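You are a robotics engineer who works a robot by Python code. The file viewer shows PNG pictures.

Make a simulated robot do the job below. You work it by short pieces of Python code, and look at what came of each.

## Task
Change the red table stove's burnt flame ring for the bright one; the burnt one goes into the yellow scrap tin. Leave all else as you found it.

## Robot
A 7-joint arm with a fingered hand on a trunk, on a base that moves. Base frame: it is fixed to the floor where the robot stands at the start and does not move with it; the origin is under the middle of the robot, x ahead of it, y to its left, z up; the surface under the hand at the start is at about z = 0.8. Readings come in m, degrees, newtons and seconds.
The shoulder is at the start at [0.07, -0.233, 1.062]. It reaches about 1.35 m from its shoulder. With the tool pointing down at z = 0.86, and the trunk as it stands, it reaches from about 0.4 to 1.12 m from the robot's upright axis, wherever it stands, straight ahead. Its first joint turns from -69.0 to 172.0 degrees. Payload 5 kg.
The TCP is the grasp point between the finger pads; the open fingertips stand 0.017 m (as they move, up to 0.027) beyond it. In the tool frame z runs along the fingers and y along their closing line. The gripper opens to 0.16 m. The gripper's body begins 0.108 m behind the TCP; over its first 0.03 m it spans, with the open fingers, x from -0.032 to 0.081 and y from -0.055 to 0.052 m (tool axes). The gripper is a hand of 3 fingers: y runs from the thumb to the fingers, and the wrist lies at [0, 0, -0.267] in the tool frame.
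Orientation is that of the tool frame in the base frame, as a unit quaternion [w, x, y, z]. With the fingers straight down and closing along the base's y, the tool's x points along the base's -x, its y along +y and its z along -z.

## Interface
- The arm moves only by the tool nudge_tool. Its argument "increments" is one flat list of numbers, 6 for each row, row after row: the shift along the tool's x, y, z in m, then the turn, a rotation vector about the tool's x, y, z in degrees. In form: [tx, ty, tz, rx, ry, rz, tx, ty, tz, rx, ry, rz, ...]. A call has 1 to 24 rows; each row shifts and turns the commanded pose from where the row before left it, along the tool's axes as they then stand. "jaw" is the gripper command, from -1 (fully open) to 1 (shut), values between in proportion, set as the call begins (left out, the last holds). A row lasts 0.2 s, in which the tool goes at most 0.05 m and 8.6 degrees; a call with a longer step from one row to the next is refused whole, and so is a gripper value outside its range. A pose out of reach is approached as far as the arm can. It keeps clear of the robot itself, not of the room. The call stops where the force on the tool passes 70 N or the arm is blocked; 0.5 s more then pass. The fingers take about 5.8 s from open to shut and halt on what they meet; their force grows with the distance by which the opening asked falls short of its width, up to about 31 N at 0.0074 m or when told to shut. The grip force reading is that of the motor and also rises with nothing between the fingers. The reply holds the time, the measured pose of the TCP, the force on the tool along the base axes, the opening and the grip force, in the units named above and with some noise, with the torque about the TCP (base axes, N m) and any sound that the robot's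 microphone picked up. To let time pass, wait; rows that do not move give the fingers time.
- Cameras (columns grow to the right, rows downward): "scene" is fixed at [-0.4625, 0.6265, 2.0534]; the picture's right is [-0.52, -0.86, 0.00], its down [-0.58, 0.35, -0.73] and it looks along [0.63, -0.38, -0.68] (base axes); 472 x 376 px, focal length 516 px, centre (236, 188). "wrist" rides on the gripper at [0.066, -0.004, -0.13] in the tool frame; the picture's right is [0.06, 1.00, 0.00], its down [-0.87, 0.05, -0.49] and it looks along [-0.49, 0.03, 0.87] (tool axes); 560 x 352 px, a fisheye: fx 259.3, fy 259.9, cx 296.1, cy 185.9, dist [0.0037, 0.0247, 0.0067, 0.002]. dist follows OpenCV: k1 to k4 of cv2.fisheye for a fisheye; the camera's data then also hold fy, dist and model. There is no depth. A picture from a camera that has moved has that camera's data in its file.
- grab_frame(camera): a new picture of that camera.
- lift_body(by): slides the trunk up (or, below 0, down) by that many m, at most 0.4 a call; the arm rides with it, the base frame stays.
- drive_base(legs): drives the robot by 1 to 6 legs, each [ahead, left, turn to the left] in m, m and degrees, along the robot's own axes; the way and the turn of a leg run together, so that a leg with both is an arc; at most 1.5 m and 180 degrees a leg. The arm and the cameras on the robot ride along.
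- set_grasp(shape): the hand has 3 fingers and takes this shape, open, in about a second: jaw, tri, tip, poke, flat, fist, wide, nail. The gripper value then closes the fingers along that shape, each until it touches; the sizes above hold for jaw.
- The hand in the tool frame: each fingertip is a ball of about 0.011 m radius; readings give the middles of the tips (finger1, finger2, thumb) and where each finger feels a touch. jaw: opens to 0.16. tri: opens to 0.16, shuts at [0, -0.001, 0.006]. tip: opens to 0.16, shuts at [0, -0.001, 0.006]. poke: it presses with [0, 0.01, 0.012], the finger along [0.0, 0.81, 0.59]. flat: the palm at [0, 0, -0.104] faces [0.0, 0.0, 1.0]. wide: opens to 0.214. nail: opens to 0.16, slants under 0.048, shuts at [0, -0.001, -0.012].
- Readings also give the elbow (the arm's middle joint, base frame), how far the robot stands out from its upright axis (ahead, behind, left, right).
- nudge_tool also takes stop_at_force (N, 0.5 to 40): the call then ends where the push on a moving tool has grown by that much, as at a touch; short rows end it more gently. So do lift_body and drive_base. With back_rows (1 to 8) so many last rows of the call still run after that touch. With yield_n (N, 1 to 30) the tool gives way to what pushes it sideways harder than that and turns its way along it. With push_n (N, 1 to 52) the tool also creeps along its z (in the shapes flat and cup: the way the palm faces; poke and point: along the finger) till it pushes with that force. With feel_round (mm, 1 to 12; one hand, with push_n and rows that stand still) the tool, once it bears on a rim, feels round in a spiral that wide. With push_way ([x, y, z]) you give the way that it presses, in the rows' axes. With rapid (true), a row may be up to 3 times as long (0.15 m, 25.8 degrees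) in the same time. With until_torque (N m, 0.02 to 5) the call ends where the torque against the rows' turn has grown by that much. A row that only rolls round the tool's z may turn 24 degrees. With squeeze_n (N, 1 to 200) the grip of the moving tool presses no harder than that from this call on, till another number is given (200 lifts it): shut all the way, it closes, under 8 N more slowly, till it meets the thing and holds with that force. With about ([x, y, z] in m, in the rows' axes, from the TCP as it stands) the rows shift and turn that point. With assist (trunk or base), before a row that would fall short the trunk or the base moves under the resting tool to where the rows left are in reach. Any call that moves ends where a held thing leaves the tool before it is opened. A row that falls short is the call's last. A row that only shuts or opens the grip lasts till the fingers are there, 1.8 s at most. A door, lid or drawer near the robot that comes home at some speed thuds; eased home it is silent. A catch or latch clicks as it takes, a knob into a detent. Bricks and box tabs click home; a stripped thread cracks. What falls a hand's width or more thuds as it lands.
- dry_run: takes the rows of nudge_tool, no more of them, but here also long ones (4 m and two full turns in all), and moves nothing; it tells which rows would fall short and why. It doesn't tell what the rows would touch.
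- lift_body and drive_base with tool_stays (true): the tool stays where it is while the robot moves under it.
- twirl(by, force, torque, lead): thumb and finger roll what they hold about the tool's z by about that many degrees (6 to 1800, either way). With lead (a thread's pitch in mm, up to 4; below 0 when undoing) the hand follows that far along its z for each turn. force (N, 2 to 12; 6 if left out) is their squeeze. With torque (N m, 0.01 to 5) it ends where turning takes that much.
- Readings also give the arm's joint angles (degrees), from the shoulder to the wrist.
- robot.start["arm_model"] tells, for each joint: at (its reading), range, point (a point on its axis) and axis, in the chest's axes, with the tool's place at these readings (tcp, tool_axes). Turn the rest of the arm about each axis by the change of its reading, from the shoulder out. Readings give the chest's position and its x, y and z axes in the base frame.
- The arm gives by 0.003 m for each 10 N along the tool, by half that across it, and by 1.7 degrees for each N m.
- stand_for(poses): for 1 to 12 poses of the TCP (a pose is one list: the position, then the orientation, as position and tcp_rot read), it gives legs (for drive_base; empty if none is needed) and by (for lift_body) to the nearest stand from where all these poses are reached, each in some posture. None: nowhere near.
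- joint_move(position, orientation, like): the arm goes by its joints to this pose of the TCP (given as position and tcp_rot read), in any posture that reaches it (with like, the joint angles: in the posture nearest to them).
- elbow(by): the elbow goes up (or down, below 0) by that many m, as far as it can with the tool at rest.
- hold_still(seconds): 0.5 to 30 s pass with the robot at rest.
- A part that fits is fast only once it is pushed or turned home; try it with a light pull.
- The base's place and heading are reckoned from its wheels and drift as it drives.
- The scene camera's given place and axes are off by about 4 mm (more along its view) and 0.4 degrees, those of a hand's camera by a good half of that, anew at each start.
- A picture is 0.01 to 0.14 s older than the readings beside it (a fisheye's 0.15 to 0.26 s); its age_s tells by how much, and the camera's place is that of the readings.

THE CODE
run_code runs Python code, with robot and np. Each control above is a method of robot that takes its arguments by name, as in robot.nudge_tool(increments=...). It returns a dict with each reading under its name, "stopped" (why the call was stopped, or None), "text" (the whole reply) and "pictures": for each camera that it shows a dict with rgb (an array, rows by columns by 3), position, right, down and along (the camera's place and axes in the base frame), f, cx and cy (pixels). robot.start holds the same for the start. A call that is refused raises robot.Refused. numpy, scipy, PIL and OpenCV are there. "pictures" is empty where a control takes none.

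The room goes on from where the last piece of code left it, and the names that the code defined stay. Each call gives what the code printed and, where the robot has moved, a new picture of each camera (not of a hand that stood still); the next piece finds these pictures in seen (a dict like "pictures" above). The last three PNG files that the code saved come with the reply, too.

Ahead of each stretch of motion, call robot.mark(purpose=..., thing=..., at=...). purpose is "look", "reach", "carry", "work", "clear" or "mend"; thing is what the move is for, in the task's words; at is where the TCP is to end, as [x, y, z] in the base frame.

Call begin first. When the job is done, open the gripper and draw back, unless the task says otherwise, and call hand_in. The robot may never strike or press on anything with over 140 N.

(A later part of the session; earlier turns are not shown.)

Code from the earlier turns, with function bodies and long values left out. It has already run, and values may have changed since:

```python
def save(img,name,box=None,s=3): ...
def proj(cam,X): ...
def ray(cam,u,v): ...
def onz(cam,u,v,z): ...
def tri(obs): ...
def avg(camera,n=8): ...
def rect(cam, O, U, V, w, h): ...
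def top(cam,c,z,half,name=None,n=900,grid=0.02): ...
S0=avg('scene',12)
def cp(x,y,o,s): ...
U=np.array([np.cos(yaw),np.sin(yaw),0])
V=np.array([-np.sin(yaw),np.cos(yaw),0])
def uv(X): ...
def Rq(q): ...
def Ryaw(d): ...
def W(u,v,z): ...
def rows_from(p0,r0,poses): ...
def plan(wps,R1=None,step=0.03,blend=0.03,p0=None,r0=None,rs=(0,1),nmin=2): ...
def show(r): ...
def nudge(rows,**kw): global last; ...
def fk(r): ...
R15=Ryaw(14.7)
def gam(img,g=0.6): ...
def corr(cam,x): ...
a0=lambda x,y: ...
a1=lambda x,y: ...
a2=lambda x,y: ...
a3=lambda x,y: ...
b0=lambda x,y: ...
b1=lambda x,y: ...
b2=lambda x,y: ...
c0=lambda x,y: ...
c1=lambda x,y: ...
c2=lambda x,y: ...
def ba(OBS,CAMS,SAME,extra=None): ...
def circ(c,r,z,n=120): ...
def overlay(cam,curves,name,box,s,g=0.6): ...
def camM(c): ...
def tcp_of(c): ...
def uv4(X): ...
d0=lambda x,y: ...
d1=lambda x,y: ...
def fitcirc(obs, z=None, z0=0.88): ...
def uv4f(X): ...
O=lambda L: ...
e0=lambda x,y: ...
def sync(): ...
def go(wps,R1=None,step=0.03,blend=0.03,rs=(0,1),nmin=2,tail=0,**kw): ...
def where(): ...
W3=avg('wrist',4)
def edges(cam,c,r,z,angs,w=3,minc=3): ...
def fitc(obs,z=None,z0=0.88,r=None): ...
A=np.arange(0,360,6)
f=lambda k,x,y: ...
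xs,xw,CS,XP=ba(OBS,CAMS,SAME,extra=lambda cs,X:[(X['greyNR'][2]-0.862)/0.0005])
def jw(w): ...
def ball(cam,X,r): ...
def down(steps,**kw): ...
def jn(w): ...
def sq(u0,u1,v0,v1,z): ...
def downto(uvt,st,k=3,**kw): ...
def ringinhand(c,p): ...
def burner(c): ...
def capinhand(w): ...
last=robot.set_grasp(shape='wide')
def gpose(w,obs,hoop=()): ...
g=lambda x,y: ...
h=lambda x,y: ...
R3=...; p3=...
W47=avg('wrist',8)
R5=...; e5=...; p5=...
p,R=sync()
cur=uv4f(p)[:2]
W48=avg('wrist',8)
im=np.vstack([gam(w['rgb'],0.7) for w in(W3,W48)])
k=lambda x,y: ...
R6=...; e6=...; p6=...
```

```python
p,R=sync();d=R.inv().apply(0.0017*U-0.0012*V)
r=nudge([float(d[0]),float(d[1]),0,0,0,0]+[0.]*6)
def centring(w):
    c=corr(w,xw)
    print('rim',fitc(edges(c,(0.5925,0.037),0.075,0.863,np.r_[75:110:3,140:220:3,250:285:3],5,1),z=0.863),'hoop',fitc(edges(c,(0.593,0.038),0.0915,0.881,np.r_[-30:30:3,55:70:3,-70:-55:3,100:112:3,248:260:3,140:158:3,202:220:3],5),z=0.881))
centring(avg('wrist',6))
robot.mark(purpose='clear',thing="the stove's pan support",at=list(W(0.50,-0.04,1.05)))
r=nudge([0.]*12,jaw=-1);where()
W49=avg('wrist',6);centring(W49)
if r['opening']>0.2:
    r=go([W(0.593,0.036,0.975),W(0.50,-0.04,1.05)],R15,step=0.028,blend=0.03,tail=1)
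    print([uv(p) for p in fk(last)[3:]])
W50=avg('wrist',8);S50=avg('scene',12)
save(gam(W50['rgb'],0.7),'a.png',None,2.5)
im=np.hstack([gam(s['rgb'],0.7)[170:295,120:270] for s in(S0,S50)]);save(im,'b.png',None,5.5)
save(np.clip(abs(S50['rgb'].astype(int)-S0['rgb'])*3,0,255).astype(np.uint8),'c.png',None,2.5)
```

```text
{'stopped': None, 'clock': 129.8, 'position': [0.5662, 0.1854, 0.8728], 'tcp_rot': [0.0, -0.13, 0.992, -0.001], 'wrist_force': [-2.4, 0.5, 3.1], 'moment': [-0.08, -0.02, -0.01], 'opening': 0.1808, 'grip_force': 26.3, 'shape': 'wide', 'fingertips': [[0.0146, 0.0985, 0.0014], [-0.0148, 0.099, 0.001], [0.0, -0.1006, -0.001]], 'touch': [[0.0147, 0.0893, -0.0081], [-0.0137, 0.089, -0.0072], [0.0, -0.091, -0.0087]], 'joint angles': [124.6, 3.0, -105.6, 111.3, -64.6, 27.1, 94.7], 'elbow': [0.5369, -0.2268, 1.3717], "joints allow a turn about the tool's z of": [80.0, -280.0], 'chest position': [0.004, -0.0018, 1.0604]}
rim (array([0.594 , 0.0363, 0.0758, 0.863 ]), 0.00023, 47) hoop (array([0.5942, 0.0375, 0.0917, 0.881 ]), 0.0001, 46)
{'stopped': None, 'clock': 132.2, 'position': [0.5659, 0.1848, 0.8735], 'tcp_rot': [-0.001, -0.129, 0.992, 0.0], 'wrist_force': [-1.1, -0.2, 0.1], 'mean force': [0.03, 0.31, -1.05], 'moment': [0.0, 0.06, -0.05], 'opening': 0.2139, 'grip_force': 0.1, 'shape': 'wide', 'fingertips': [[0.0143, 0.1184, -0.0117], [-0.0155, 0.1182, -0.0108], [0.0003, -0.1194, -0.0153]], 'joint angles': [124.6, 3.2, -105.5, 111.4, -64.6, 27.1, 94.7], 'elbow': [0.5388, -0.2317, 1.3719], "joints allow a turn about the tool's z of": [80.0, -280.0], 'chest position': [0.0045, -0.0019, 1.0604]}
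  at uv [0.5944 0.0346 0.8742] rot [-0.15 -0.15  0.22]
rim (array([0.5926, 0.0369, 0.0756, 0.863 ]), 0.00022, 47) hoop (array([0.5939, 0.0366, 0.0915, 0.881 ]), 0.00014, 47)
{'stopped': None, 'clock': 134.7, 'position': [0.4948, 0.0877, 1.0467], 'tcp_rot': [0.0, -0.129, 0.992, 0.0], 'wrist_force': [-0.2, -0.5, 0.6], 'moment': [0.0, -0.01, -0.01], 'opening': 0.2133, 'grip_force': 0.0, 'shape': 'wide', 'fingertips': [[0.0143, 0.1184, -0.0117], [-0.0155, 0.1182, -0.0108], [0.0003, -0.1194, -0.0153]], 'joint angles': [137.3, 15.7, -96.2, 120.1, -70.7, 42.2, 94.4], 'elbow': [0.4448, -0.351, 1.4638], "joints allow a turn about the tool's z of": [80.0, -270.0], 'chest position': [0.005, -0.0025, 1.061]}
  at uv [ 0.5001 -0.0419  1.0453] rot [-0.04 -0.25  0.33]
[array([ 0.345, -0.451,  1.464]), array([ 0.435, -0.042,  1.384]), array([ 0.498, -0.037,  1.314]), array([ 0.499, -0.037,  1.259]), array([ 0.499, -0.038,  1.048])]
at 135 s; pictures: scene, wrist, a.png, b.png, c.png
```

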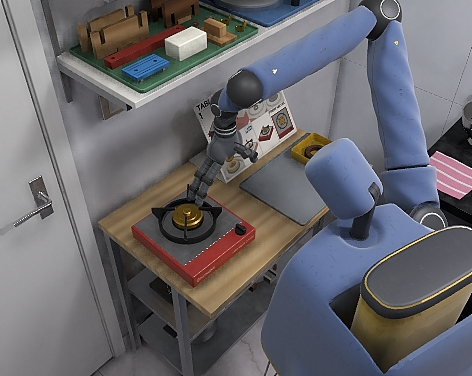

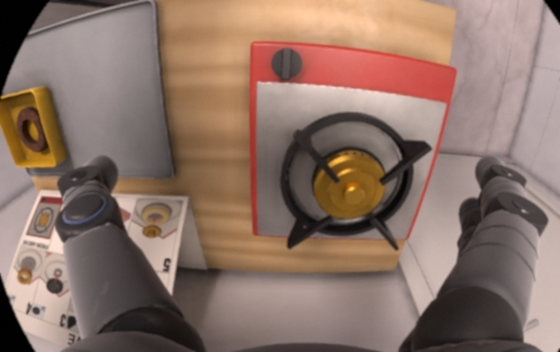

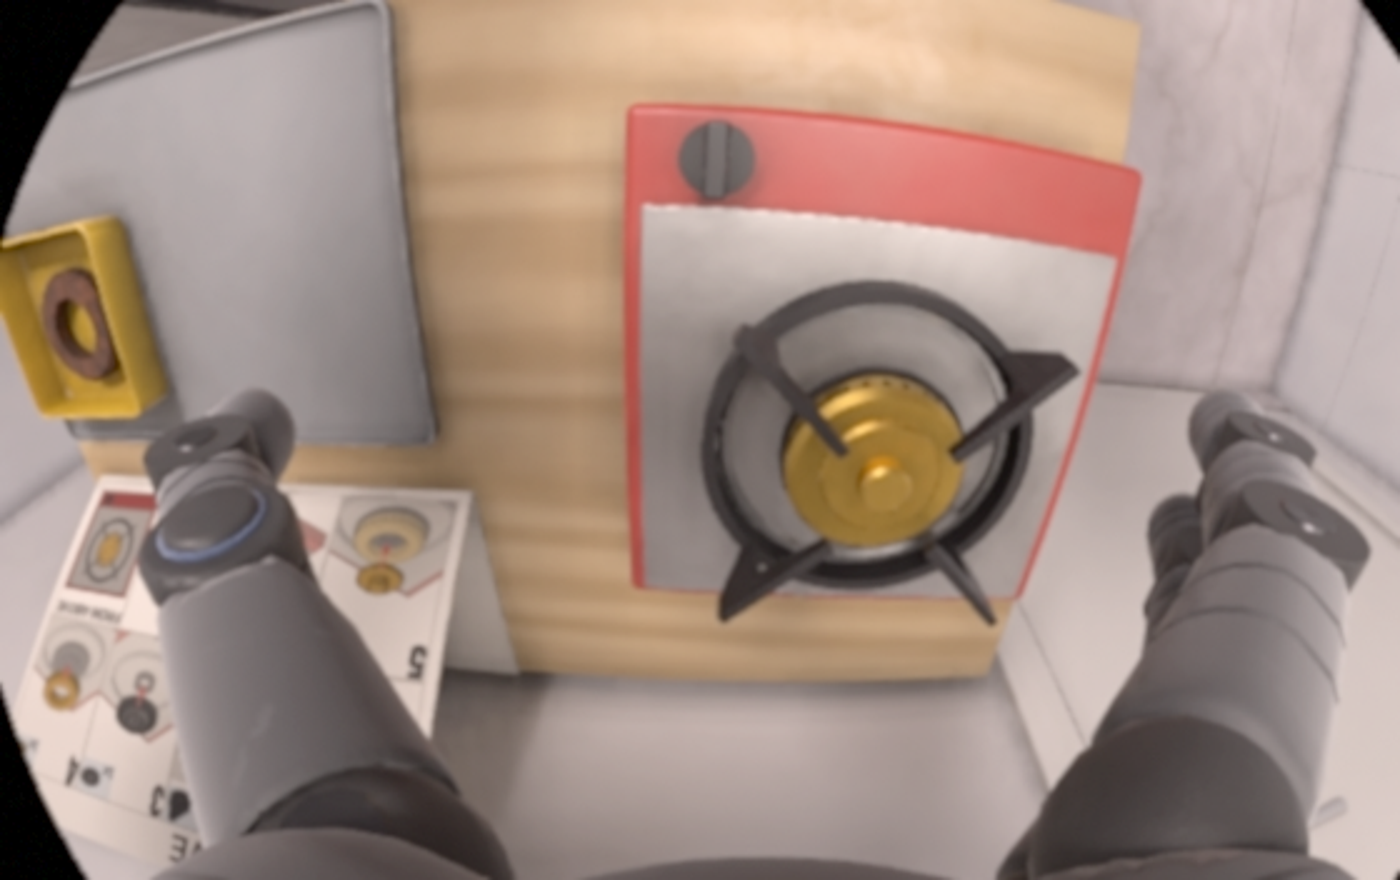

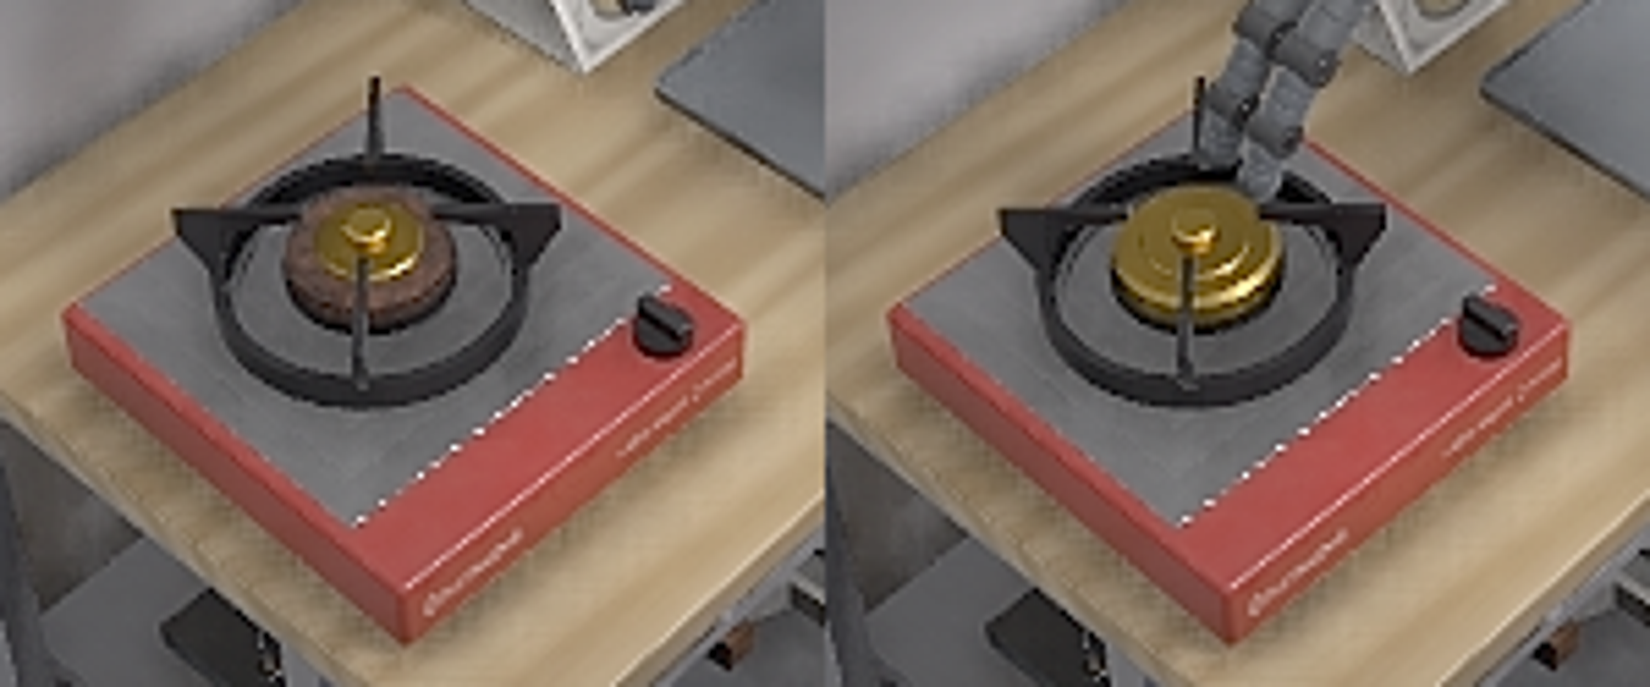

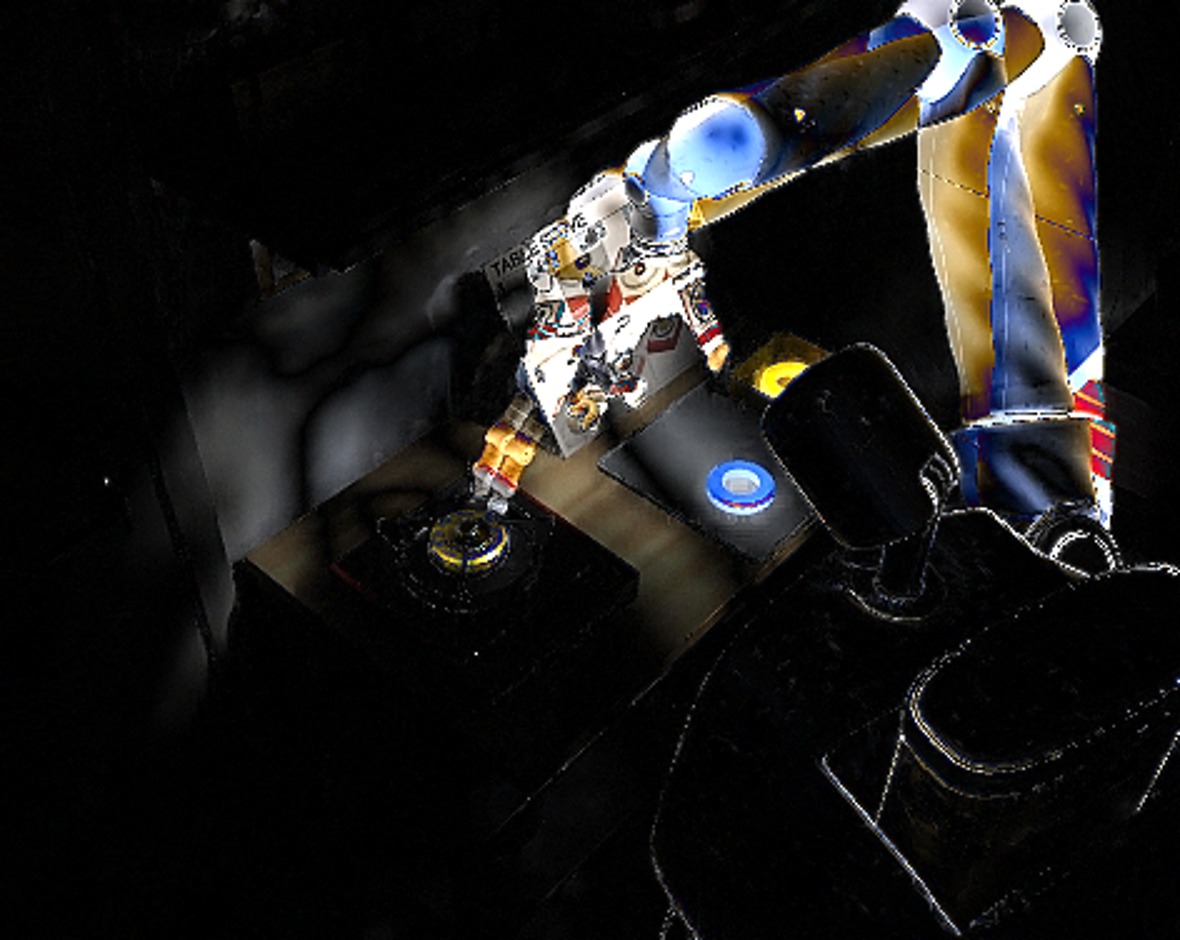

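Request:
hand_in()

```text
Handed in.
```

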